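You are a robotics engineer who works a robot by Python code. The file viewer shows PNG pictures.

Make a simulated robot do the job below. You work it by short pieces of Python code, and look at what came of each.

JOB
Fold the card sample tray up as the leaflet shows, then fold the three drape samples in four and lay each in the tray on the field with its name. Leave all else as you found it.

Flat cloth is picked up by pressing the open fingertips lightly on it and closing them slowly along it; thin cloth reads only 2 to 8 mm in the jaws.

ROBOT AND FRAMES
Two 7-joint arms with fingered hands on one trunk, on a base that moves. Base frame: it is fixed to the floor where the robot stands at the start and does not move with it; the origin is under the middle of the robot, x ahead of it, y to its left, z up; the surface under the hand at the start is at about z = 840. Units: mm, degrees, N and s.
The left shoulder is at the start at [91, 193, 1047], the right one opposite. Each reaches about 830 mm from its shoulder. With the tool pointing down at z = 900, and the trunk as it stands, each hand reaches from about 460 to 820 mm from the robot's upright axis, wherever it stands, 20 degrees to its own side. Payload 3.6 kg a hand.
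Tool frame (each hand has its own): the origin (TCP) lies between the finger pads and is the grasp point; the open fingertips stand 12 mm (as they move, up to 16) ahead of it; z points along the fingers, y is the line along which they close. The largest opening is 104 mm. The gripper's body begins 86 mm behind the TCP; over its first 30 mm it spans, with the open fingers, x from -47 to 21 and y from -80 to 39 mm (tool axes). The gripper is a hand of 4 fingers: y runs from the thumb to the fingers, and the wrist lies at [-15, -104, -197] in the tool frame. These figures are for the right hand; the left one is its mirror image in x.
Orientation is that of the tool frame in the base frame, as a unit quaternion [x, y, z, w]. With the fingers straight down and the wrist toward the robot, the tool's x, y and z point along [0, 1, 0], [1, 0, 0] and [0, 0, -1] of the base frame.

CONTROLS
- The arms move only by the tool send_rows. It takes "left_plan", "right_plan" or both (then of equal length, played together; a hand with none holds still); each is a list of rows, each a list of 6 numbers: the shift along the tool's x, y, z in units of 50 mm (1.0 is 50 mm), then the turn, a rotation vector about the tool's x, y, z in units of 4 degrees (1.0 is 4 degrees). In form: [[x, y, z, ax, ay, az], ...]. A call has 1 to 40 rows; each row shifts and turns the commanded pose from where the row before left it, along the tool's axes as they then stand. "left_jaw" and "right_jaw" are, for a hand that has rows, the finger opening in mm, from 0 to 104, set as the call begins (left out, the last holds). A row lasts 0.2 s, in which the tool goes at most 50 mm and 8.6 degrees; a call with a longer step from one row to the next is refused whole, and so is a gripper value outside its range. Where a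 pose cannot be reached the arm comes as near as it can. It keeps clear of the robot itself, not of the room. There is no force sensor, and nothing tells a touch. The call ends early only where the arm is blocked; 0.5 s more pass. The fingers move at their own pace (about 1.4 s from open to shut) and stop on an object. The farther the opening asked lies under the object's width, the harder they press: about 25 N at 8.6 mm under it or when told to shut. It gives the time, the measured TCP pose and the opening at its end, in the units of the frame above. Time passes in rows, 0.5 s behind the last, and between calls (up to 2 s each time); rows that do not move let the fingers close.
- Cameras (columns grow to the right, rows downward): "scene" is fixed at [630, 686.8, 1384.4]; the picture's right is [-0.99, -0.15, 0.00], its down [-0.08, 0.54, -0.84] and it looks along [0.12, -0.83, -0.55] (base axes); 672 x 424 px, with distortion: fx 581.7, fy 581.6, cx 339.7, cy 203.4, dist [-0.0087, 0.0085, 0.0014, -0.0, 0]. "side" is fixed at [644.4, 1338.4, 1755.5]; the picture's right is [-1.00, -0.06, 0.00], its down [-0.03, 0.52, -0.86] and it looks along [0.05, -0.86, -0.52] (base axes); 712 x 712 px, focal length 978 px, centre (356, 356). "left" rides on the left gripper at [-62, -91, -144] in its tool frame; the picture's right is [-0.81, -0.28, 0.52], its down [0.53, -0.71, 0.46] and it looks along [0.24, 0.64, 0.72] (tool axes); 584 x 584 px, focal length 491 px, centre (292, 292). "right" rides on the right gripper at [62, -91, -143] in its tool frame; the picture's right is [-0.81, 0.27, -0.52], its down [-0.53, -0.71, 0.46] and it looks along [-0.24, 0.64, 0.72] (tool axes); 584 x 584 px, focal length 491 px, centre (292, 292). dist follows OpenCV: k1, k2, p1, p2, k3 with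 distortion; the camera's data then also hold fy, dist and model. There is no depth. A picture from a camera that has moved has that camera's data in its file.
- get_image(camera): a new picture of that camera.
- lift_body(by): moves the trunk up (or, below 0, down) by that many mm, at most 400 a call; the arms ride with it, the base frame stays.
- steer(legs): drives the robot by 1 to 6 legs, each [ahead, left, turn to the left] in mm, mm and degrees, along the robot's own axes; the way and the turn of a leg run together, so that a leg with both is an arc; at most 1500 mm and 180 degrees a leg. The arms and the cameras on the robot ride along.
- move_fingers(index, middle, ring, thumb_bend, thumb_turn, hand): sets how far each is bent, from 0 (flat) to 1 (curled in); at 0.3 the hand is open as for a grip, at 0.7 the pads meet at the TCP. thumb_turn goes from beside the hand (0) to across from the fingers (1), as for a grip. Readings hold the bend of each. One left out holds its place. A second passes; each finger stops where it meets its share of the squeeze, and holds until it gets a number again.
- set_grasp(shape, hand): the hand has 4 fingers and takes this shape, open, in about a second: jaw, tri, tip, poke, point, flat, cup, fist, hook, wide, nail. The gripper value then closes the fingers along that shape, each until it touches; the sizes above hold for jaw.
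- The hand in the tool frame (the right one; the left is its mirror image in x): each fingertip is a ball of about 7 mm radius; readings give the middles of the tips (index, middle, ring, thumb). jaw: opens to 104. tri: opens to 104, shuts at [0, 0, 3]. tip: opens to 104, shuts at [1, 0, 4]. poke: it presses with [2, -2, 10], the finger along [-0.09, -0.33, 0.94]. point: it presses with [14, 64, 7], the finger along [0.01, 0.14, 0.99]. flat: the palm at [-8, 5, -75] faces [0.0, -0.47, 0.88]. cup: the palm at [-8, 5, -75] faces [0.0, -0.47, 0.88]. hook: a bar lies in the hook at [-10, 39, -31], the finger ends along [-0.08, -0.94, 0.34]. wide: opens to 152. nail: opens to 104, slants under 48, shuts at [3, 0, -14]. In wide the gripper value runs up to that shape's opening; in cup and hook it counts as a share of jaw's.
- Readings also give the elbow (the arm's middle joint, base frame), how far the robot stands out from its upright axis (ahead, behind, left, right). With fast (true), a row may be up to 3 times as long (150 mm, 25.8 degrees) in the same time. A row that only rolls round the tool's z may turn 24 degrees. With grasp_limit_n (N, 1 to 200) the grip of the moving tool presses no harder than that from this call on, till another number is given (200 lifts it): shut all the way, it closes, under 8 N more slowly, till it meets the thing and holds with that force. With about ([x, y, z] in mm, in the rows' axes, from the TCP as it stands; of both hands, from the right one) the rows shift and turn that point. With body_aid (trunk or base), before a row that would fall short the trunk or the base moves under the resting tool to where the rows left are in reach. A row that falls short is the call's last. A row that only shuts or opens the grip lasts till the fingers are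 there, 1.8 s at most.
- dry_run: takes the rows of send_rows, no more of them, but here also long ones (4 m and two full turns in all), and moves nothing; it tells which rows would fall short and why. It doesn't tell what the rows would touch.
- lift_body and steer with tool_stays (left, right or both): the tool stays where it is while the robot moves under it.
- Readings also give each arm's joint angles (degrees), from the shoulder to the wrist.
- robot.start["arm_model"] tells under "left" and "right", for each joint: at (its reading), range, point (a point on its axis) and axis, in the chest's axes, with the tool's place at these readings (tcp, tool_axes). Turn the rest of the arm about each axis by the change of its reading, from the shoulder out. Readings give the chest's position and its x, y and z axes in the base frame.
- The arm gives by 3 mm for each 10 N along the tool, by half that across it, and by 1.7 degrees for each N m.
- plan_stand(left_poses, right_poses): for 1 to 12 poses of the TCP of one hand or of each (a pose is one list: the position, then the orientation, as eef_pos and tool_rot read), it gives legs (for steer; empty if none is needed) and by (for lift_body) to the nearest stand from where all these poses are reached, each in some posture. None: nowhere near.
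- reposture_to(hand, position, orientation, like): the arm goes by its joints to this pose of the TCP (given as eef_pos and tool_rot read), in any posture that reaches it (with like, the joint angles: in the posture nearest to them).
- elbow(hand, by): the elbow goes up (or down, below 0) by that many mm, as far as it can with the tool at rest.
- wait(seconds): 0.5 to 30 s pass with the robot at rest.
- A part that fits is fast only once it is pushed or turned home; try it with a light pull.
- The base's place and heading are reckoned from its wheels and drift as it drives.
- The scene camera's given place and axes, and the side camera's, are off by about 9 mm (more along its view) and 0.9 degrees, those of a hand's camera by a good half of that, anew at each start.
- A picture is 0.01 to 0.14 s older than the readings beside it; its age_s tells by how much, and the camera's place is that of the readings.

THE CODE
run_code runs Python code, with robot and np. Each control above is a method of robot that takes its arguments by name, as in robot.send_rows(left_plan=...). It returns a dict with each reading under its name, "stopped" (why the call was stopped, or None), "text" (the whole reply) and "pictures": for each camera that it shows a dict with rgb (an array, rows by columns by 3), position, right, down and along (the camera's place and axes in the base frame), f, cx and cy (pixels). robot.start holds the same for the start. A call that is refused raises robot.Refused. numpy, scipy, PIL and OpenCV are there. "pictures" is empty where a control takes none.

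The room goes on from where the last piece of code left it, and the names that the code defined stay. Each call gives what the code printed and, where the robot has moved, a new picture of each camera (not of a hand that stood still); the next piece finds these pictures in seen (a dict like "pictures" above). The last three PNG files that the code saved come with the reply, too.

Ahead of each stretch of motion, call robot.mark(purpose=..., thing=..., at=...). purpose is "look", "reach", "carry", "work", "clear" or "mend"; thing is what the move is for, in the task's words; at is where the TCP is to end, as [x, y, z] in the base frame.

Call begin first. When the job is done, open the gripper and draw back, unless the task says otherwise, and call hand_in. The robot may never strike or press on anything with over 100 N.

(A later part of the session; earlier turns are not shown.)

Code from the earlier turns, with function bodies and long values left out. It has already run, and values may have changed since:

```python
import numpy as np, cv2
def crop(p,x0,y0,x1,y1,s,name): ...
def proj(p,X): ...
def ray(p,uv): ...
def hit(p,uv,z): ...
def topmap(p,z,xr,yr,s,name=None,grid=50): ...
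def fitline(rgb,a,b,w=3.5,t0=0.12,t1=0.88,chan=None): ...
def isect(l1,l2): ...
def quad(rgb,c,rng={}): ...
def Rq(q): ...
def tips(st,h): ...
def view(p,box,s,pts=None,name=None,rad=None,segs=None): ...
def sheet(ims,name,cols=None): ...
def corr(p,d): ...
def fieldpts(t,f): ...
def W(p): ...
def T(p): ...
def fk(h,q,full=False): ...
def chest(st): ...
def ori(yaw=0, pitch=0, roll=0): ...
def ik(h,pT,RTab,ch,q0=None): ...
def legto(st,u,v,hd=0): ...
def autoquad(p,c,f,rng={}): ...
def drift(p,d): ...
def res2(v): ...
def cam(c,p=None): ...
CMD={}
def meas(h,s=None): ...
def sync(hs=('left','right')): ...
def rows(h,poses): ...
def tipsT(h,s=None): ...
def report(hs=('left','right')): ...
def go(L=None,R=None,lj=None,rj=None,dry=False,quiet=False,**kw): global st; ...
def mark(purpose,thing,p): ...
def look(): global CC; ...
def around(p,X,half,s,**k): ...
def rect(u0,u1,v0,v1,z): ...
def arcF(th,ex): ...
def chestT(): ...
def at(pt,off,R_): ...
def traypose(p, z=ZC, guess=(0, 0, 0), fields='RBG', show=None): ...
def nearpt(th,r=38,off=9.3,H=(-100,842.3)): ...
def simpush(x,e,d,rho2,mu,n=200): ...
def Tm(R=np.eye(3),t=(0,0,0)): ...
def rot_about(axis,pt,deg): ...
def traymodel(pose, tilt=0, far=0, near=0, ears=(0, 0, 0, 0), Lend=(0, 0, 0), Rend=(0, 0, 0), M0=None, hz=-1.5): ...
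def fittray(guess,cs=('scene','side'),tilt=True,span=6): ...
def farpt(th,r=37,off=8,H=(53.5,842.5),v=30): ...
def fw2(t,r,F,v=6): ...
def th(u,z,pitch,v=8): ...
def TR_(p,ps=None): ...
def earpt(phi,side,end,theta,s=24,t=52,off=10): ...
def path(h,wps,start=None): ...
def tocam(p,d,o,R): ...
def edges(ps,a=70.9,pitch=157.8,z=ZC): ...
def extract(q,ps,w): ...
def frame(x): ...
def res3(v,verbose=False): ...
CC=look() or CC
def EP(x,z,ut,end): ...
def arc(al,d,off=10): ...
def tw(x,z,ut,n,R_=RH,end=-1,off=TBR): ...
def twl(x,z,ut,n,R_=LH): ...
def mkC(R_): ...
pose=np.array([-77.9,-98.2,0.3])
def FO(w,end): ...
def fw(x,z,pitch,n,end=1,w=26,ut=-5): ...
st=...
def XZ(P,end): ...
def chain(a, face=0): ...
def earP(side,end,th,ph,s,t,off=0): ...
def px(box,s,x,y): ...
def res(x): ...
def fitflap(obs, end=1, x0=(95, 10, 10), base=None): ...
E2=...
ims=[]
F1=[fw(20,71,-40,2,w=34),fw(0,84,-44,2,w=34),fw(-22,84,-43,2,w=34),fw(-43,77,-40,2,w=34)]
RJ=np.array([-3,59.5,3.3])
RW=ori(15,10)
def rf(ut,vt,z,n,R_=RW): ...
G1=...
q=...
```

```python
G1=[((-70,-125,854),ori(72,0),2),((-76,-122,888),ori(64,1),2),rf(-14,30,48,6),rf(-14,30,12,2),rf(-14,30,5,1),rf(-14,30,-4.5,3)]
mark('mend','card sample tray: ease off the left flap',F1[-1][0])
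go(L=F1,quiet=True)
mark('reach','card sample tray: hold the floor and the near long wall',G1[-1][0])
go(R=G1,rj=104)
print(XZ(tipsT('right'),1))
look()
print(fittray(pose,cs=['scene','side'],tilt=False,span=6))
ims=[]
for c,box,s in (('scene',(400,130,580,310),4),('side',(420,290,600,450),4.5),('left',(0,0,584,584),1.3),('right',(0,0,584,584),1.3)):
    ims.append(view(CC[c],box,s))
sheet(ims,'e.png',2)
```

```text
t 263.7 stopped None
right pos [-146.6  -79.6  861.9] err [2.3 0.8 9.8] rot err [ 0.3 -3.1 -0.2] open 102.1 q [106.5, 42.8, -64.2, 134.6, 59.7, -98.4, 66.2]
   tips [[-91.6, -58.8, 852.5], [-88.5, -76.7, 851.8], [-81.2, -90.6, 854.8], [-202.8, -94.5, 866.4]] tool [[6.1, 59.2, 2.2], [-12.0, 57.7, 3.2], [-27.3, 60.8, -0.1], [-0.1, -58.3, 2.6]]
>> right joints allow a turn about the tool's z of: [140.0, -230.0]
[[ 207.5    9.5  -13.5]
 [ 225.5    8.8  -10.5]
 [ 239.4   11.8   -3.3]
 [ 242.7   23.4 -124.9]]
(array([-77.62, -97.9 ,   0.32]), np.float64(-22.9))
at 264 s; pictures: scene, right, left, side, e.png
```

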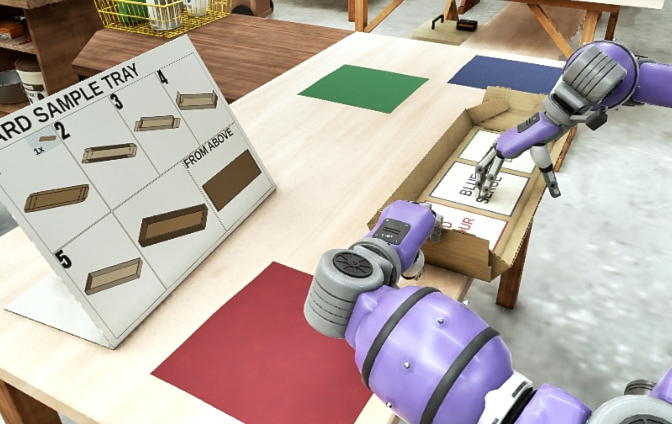

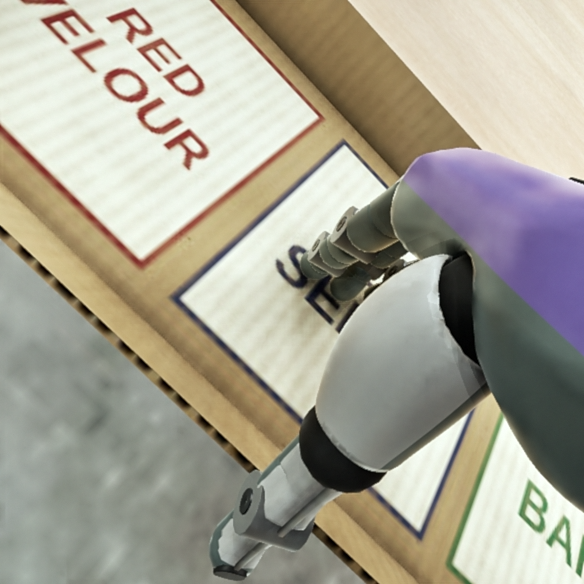

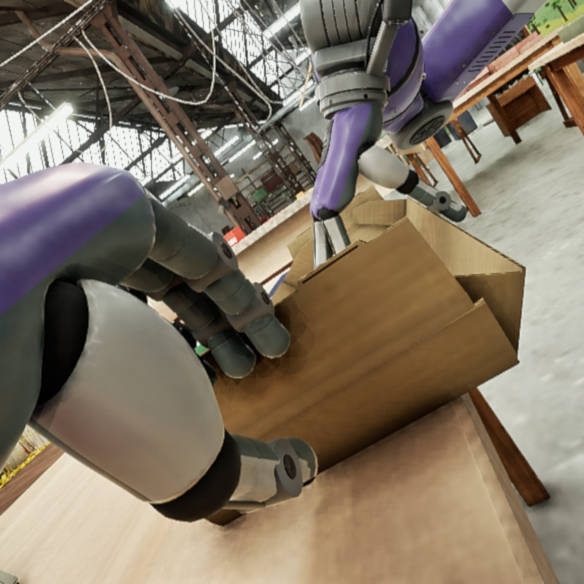

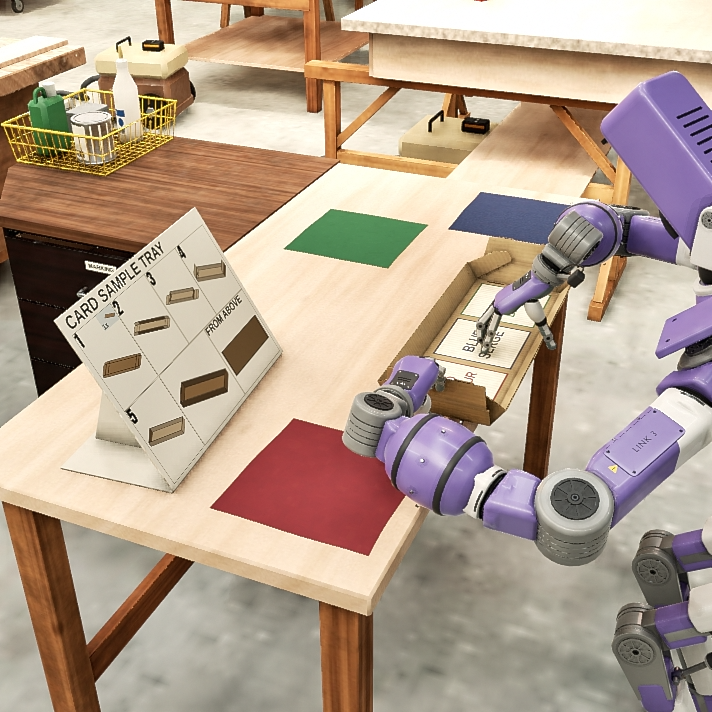

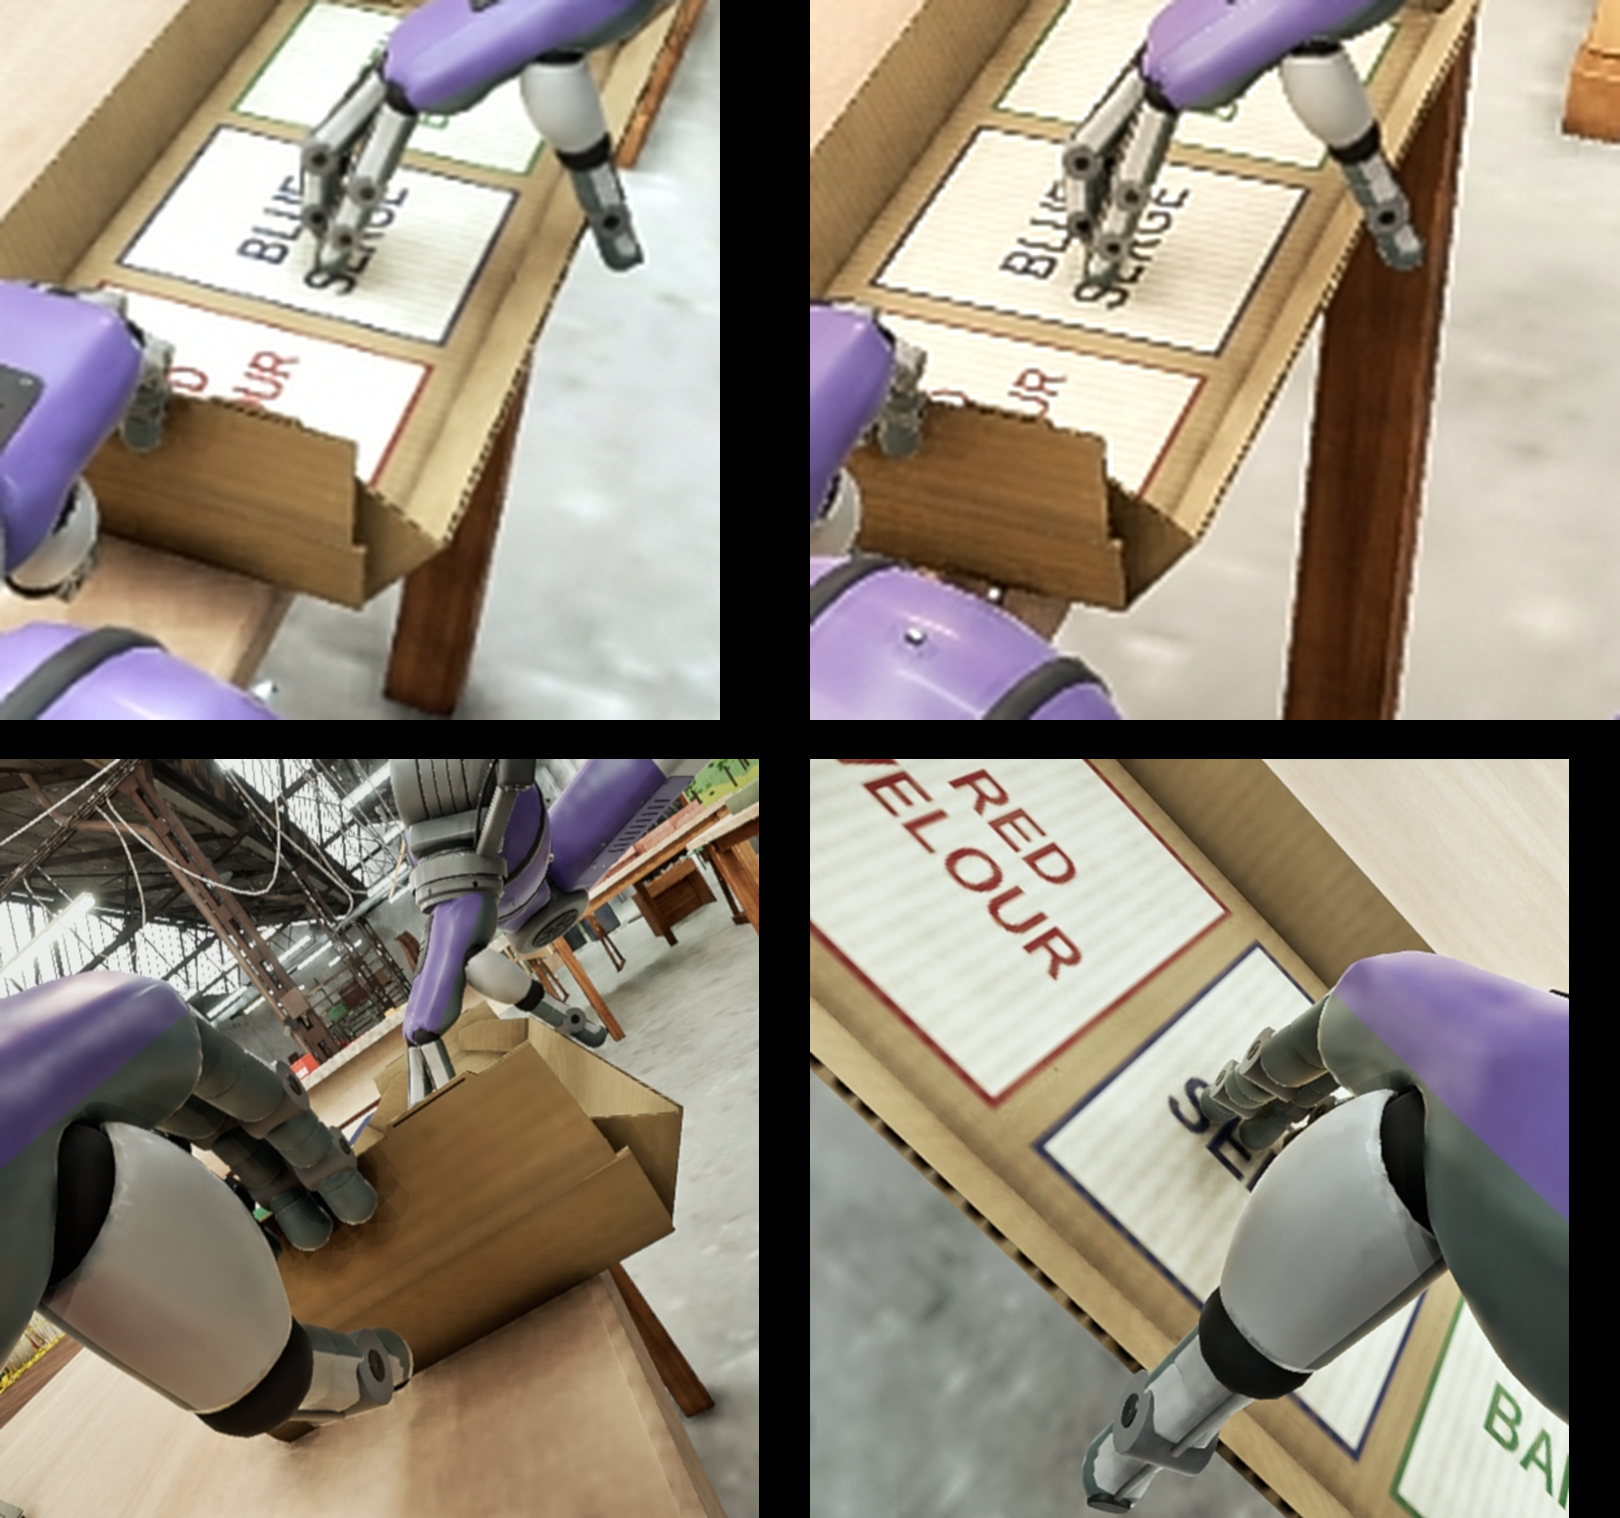

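```python
mark('work','card sample tray: hold the near long wall upright',G1[-1][0])
st=robot.move_fingers(thumb_bend=0.55,hand='right')
st=robot.wait(seconds=0.5)
report(['right']); print(st['right_bend']); print(XZ(tipsT('right'),1))
look()
p_,sc=fittray(pose,cs=['scene','side'],tilt=False,span=6); print(p_,sc)
M=traymodel(p_,0,64,90,(85,85,62,62),Lend=(65,6,6),Rend=(54,3,3),hz=0); segs=[M[k] for k in ('near','far','Lout','Lin')]
ims=[]
for c,box,s in (('scene',(400,130,580,310),4),('side',(420,290,600,450),4.5),('left',(0,0,584,584),1.3),('right',(0,0,584,584),1.3)):
    ims.append(view(CC[c],box,s,segs=segs))
sheet(ims,'e.png',2)
```

```text
t 265.5 stopped None
right pos [-146.8  -80.5  859.2] err [ 2.1 -0.1  7.1] rot err [ 0.4 -3.1 -0.1] open 55.2 q [106.3, 43.0, -64.3, 135.0, 59.3, -98.2, 66.4]
   tips [[-91.8, -59.6, 849.9], [-76.0, -73.0, 849.7], [-81.4, -91.4, 852.2], [-160.2, -73.7, 860.6]] tool [[6.1, 59.2, 2.2], [-10.9, 71.0, 1.1], [-27.3, 60.8, -0.1], [10.0, -11.3, -0.1]]
[0.3, 0.23, 0.3, 0.61, 0.96]
[[208.4   6.9 -13.7]
 [221.8   6.7   2. ]
 [240.2   9.2  -3.5]
 [222.1  17.6 -82.2]]
[-78.84 -92.93  -1.35] -13.9
at 265 s; pictures: scene, right, side, e.png
```

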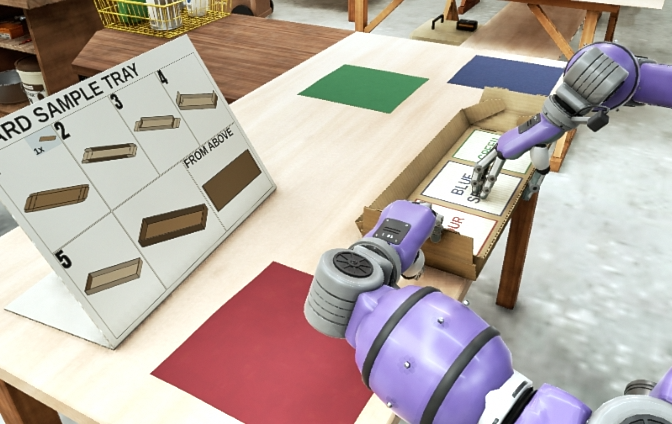

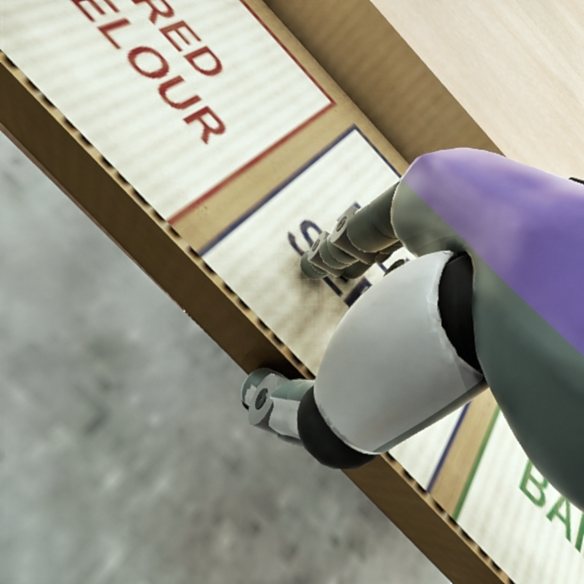

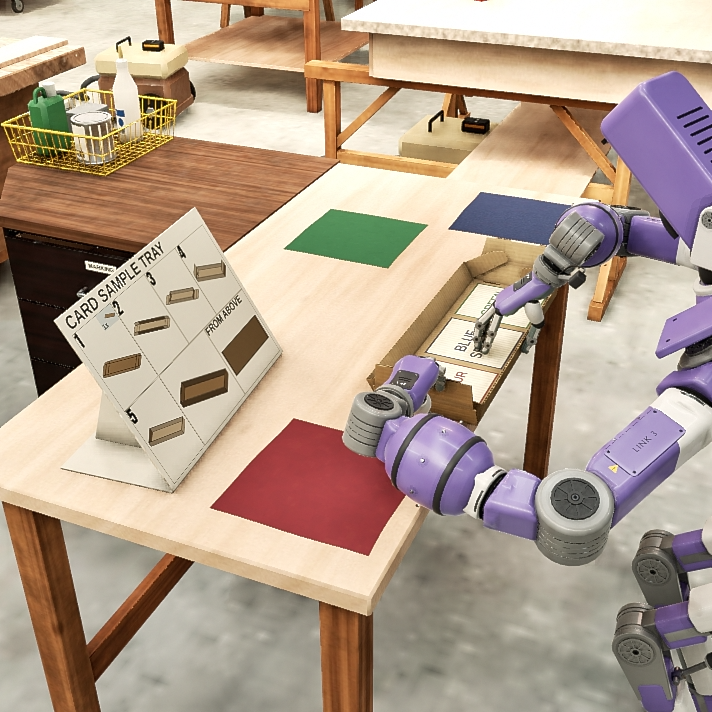

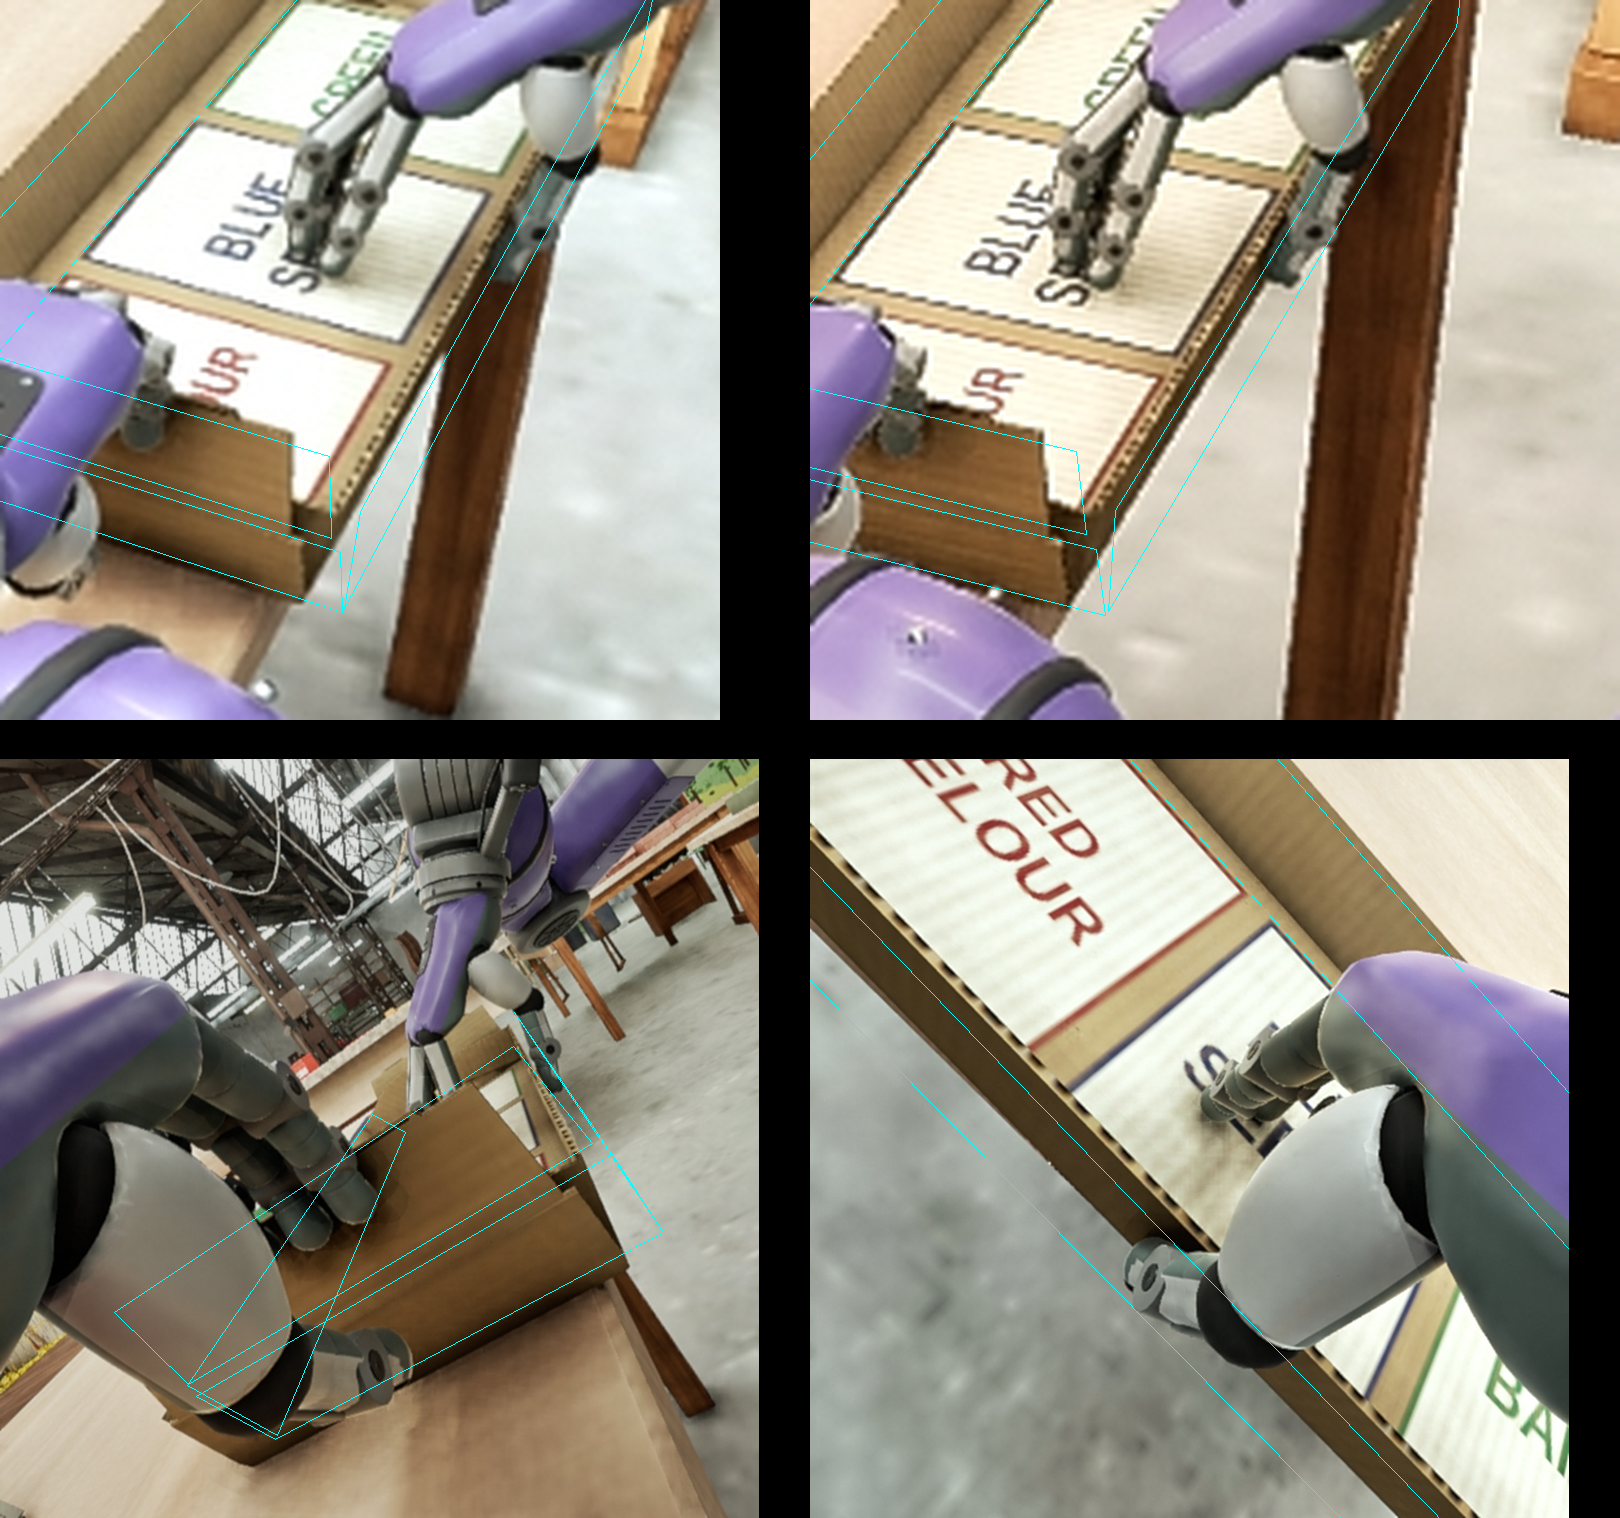

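```python
for cs in (['scene'],['side'],['right'],['scene','side']): print(fittray((-65,-96,-1.5),cs=cs,tilt=False,span=6))
p_,sc=fittray((-65,-96,-1.5),cs=['scene','side'],tilt=False,span=6)
ims=[]
for nw in (80,90):
    M=traymodel(p_,0,64,nw,(85,85,62,62),Lend=(68,6,6),Rend=(54,3,3),hz=0); segs=[M[k] for k in ('near','far','Lout','Lin','nearear1')]
    for c,box,s in (('scene',(420,180,520,290),5.5),('left',(330,180,530,420),2.6),('right',(0,0,400,400),1.5)):
        ims.append(view(CC[c],box,s,segs=segs))
sheet(ims,'e.png',3)
```

```text
(array([-64.38, -92.82,  -1.25]), np.float64(-21.7))
(array([-64.5 , -93.78,  -1.13]), np.float64(-20.1))
(array([-60.39, -92.28,  -1.26]), np.float64(-10.9))
(array([-64.44, -93.46,  -1.19]), np.float64(-20.7))
at 265 s; pictures: e.png
```

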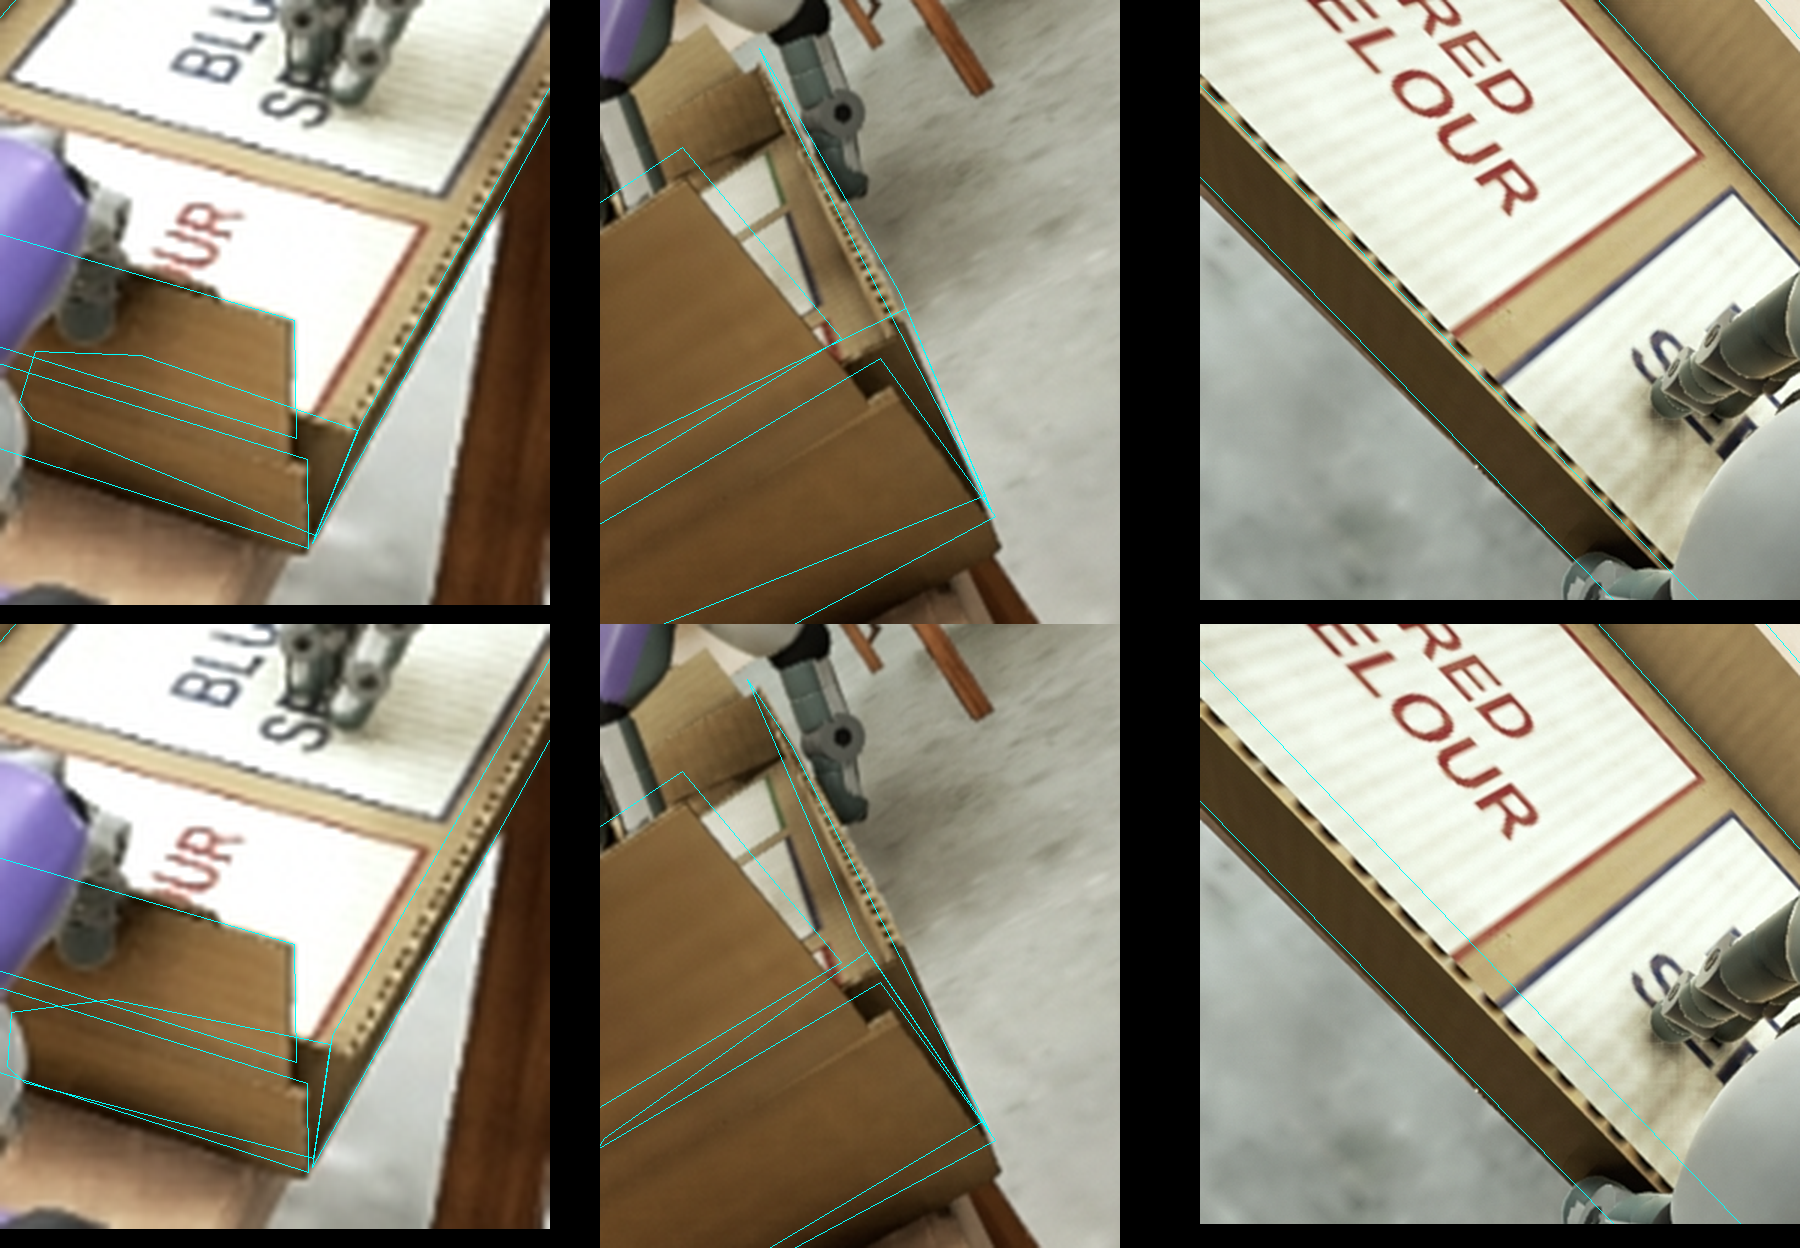

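```python
pose=np.array([-64.4,-93.3,-1.2])
E3=[fw(-30,81,-42,2,w=34),fw(-12,84,-44,1,w=34),fw(4,82,-44,1,w=34),fw(17,76,-43,2,w=34),fw(27,66,-38,2,w=34),fw(31.5,54,-30,2,w=34)]
mark('work','card sample tray: roll the left inner wall over',fw(29,34,-8,2,w=34)[0])
go(L=E3,R=[(CMD['right'][0]+[0,0,-4],None,2)])
print(XZ(tipsT('left'),1))
look()
p_,sc=fittray(pose,cs=['scene','side'],tilt=False,span=4); print(p_,sc)
ims=[]
for c,box,s in (('scene',(350,150,530,300),4.5),('side',(370,320,530,450),5),('left',(0,0,584,584),1.3),('right',(0,0,584,584),1.3)):
    ims.append(view(CC[c],box,s))
sheet(ims,'e.png',2)
```

```text
t 267.9 stopped None
left pos [-65.3 142.9 892. ] err [-0.9 -2.1  3.5] rot err [-0.2 -0.6 -0.3] open 35.6 q [93.6, 54.6, -50.0, 89.3, 132.6, -72.2, -68.6]
   tips [[-72.2, 119.4, 901.8], [-54.9, 118.3, 901.9], [-37.7, 120.7, 904.3], [-64.5, 162.7, 876.8]] tool [[-6.1, 25.5, 3.4], [11.2, 26.0, 3.8], [28.4, 24.6, 0.4], [0.2, -24.8, 3.2]]
right pos [-147.7  -81.2  858.7] err [ 1.1 -0.8 10.6] rot err [ 0.7 -3.9 -0.1] open 55.1 q [105.9, 43.3, -64.4, 135.4, 58.5, -97.8, 66.3]
   tips [[-92.6, -60.2, 850.2], [-77.0, -72.9, 850.4], [-82.3, -92.0, 852.5], [-161.0, -74.2, 860.4]] tool [[6.1, 59.2, 2.2], [-10.2, 71.0, 0.9], [-27.3, 60.8, -0.1], [10.1, -11.2, -0.6]]
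>> left joints allow a turn about the tool's z of: [120.0, -250.0]
>> right joints allow a turn about the tool's z of: [140.0, -230.0]
[[ 34.5  58.8 -12.2]
 [ 35.3  58.9   5.1]
 [ 32.5  61.3  22.3]
 [ -9.   33.8  -5.4]]
[-64.34 -93.38  -1.09] -17.6
at 268 s; pictures: scene, left, side, e.png
```

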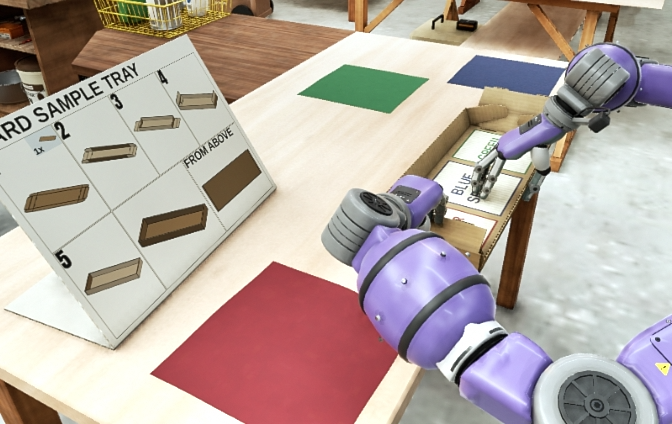

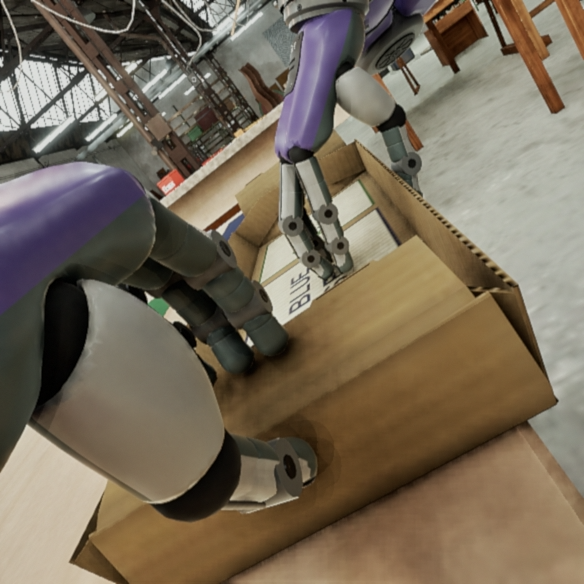

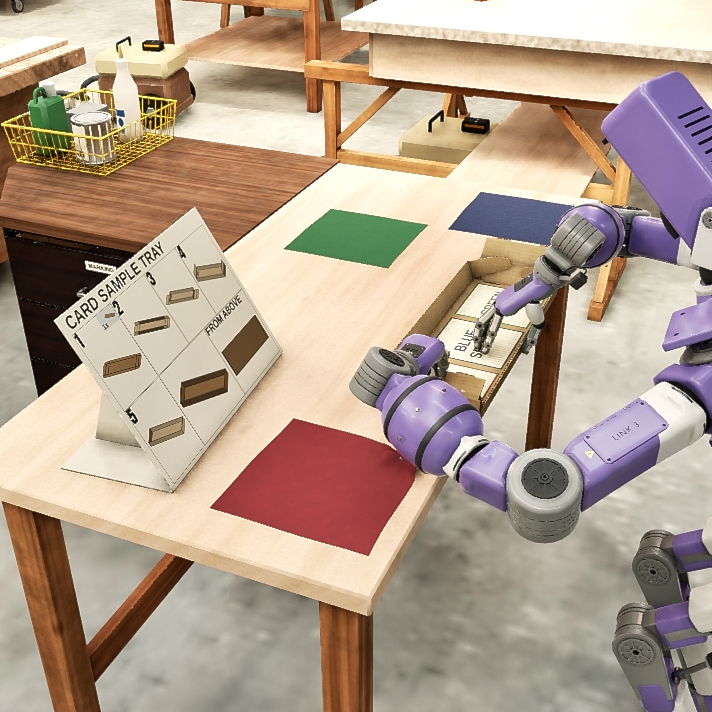

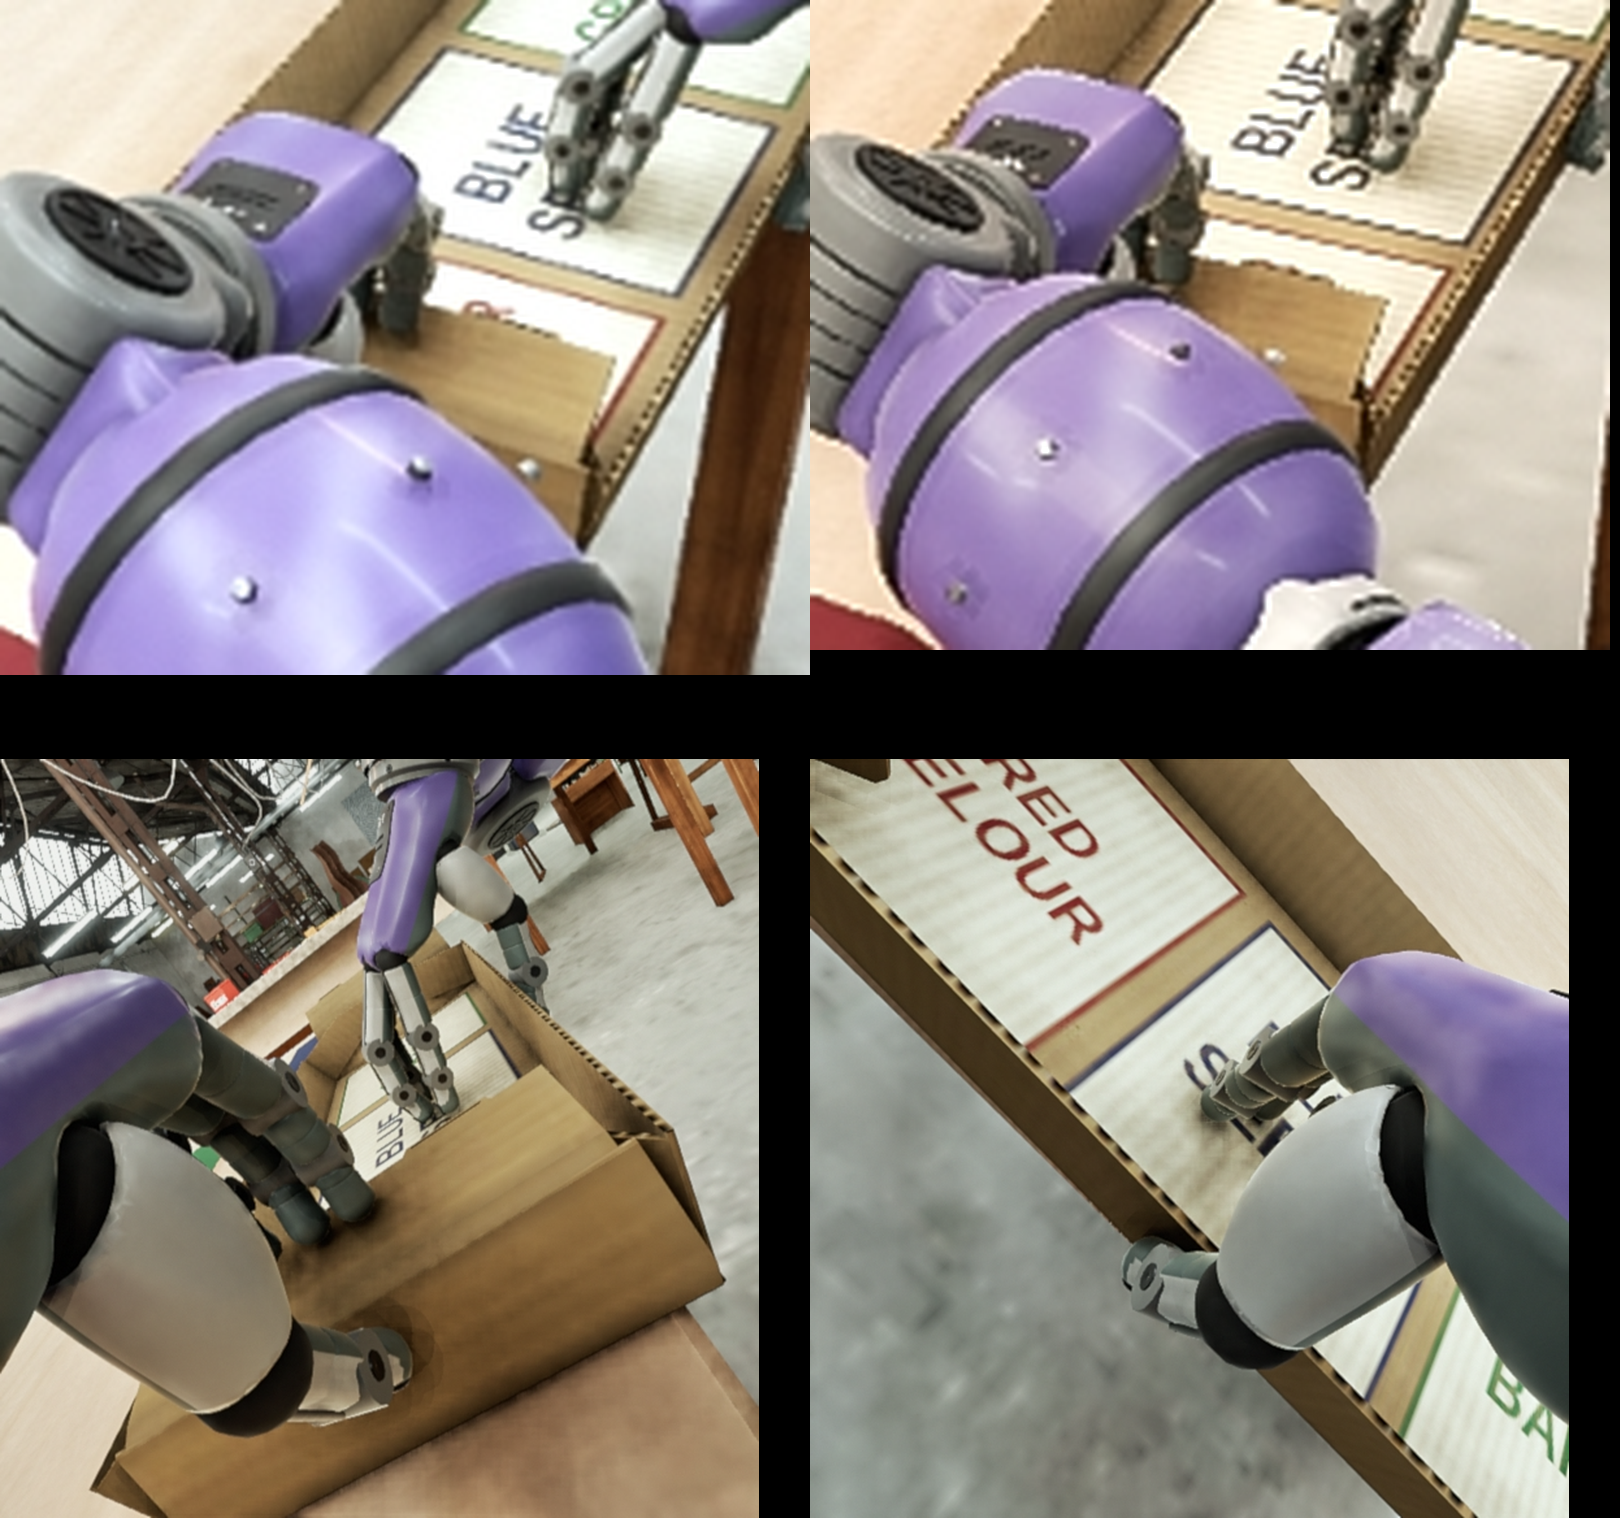

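```python
b0=proj(CC['left'],np.array([EP(-3,0,-87,1)]))[0]-px((0,0),1.3,722,1280-759); print(b0)
obs=[('left',1,-1,px((0,0),1.3,640,1140-759),3),('left',1,1,px((0,0),1.3,118,1455-759),3),('left',3,-1,px((0,0),1.3,540,1066-759),3),('scene',1,-1,px((350,150),4.5,588,468),3),('scene',3,-1,px((350,150),4.5,615,355),3),('side',3,-1,px((370,320),5,1388-810,297),3)]
x=fitflap(obs,x0=(92,40,40),base={'left':b0})
ims=[]
for fwall,fe in ((70,110),(78,135)):
    M=traymodel(pose,0,fwall,84,(fe,100,62,62),Lend=tuple(x),hz=0); segs=[M[k] for k in ('far','Lout','Lin','farear1')]
    for c,box,s in (('scene',(400,100,500,220),5),('left',(40,440,200,584),3.8),('right',(0,0,400,250),1.6)):
        ims.append(view(CC[c],box,s,segs=segs))
sheet(ims,'e.png',3)
```

```text
[ 0.12315783 -3.76342533]
angles [98.6 37.8 40.3] res [-3.7 -1.1 -3.7  0.2 -0.5 -0.7  0.  -0.2  1.7  0.7  0.8  0.5 -0.2]
[[0.0, 0.0], [6.6, 43.5], [11.6, 48.3], [51.6, 50.7]]
finger off, d [(9.1, 23.4), (9.2, 24.2), (11.7, 21.6)] thumb off 14.0
at 268 s; pictures: e.png
```

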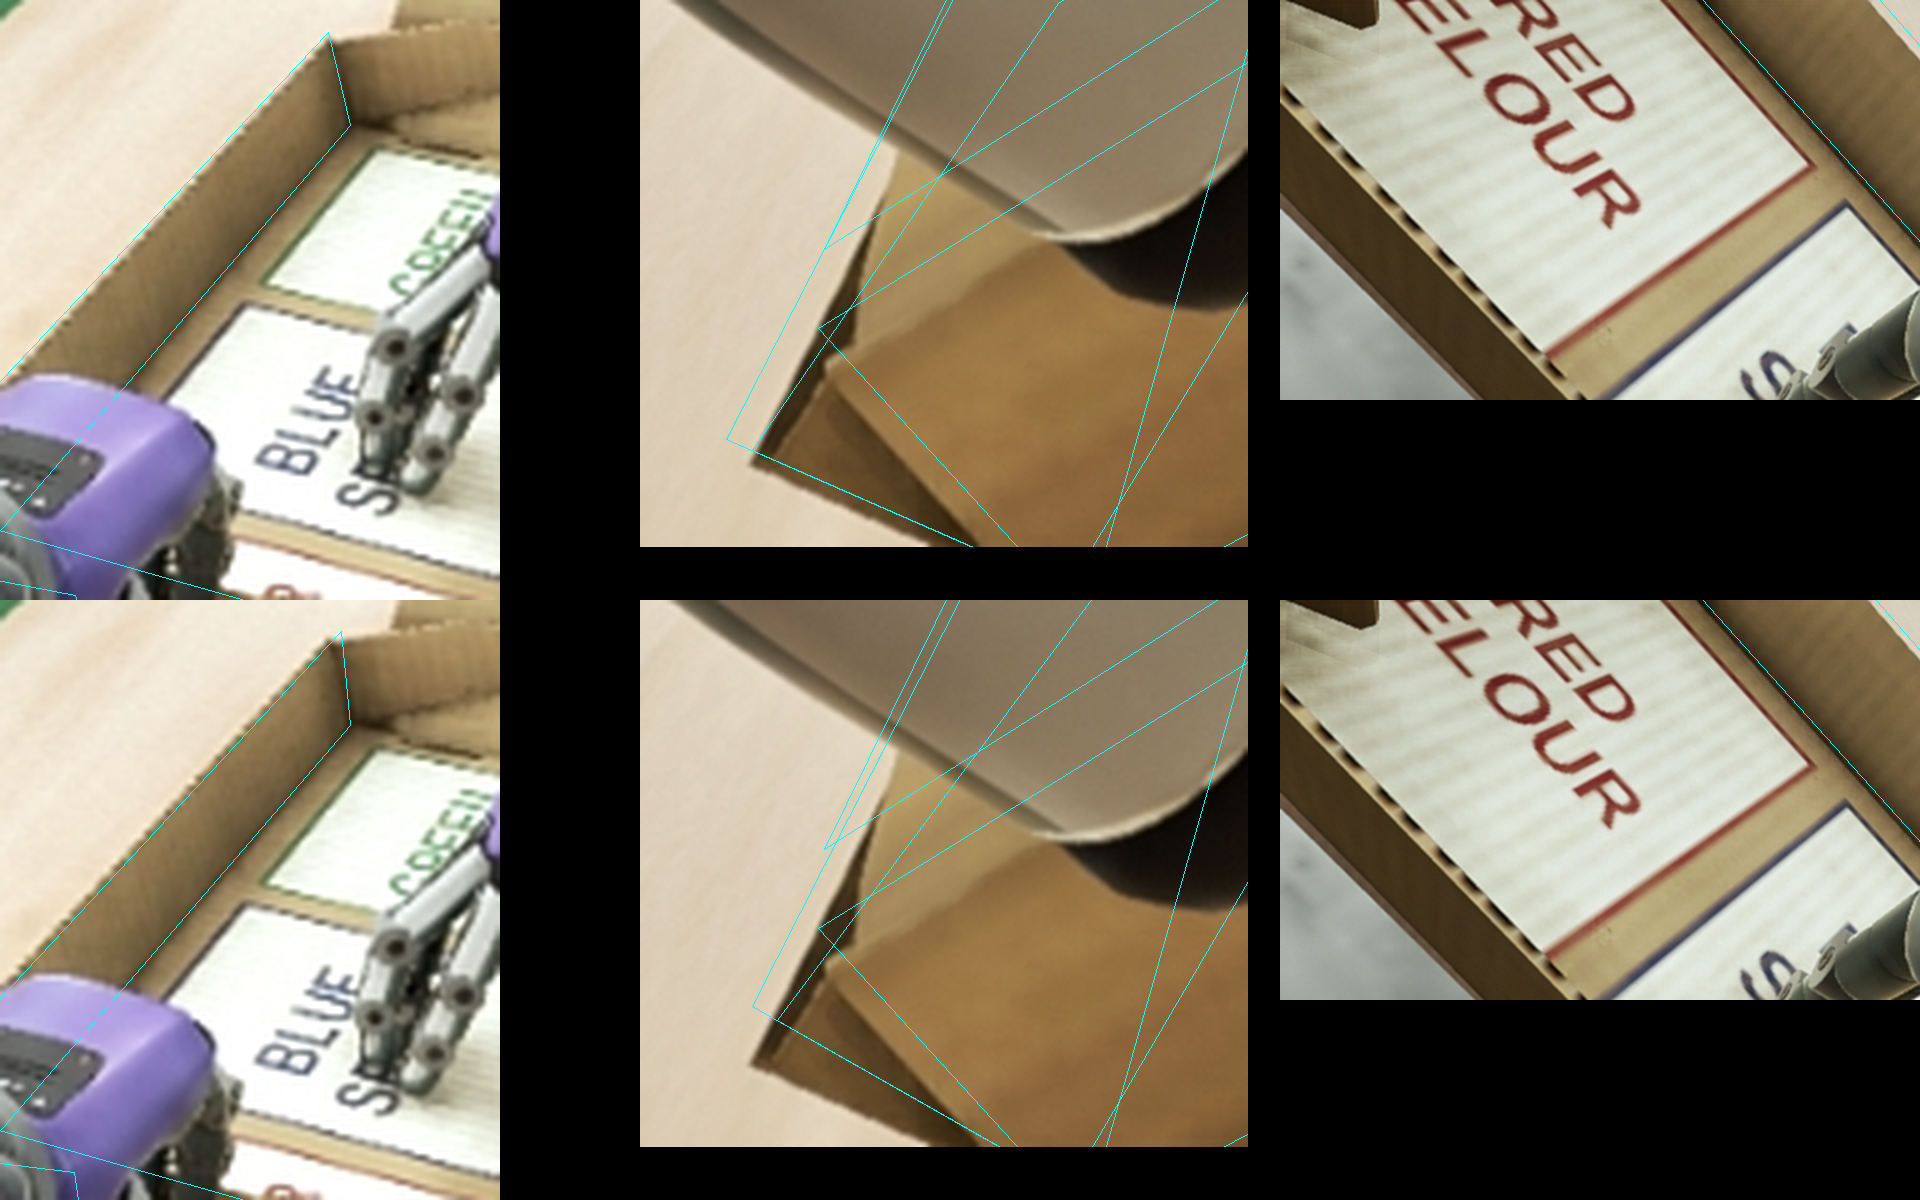

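```python
ims=[]
for ne in (125,140,155):
    M=traymodel(pose,0,73,84,(110,ne,62,62),Lend=tuple(x),hz=0); segs=[M[k] for k in ('near','Lin','nearear1')]
    for c,box,s in (('right',(0,0,140,100),4.3),('left',(400,210,560,340),3.7),('scene',(450,205,510,270),7)):
        ims.append(view(CC[c],box,s,segs=segs))
sheet(ims,'e.png',3)
```

```text
at 268 s; pictures: e.png
```

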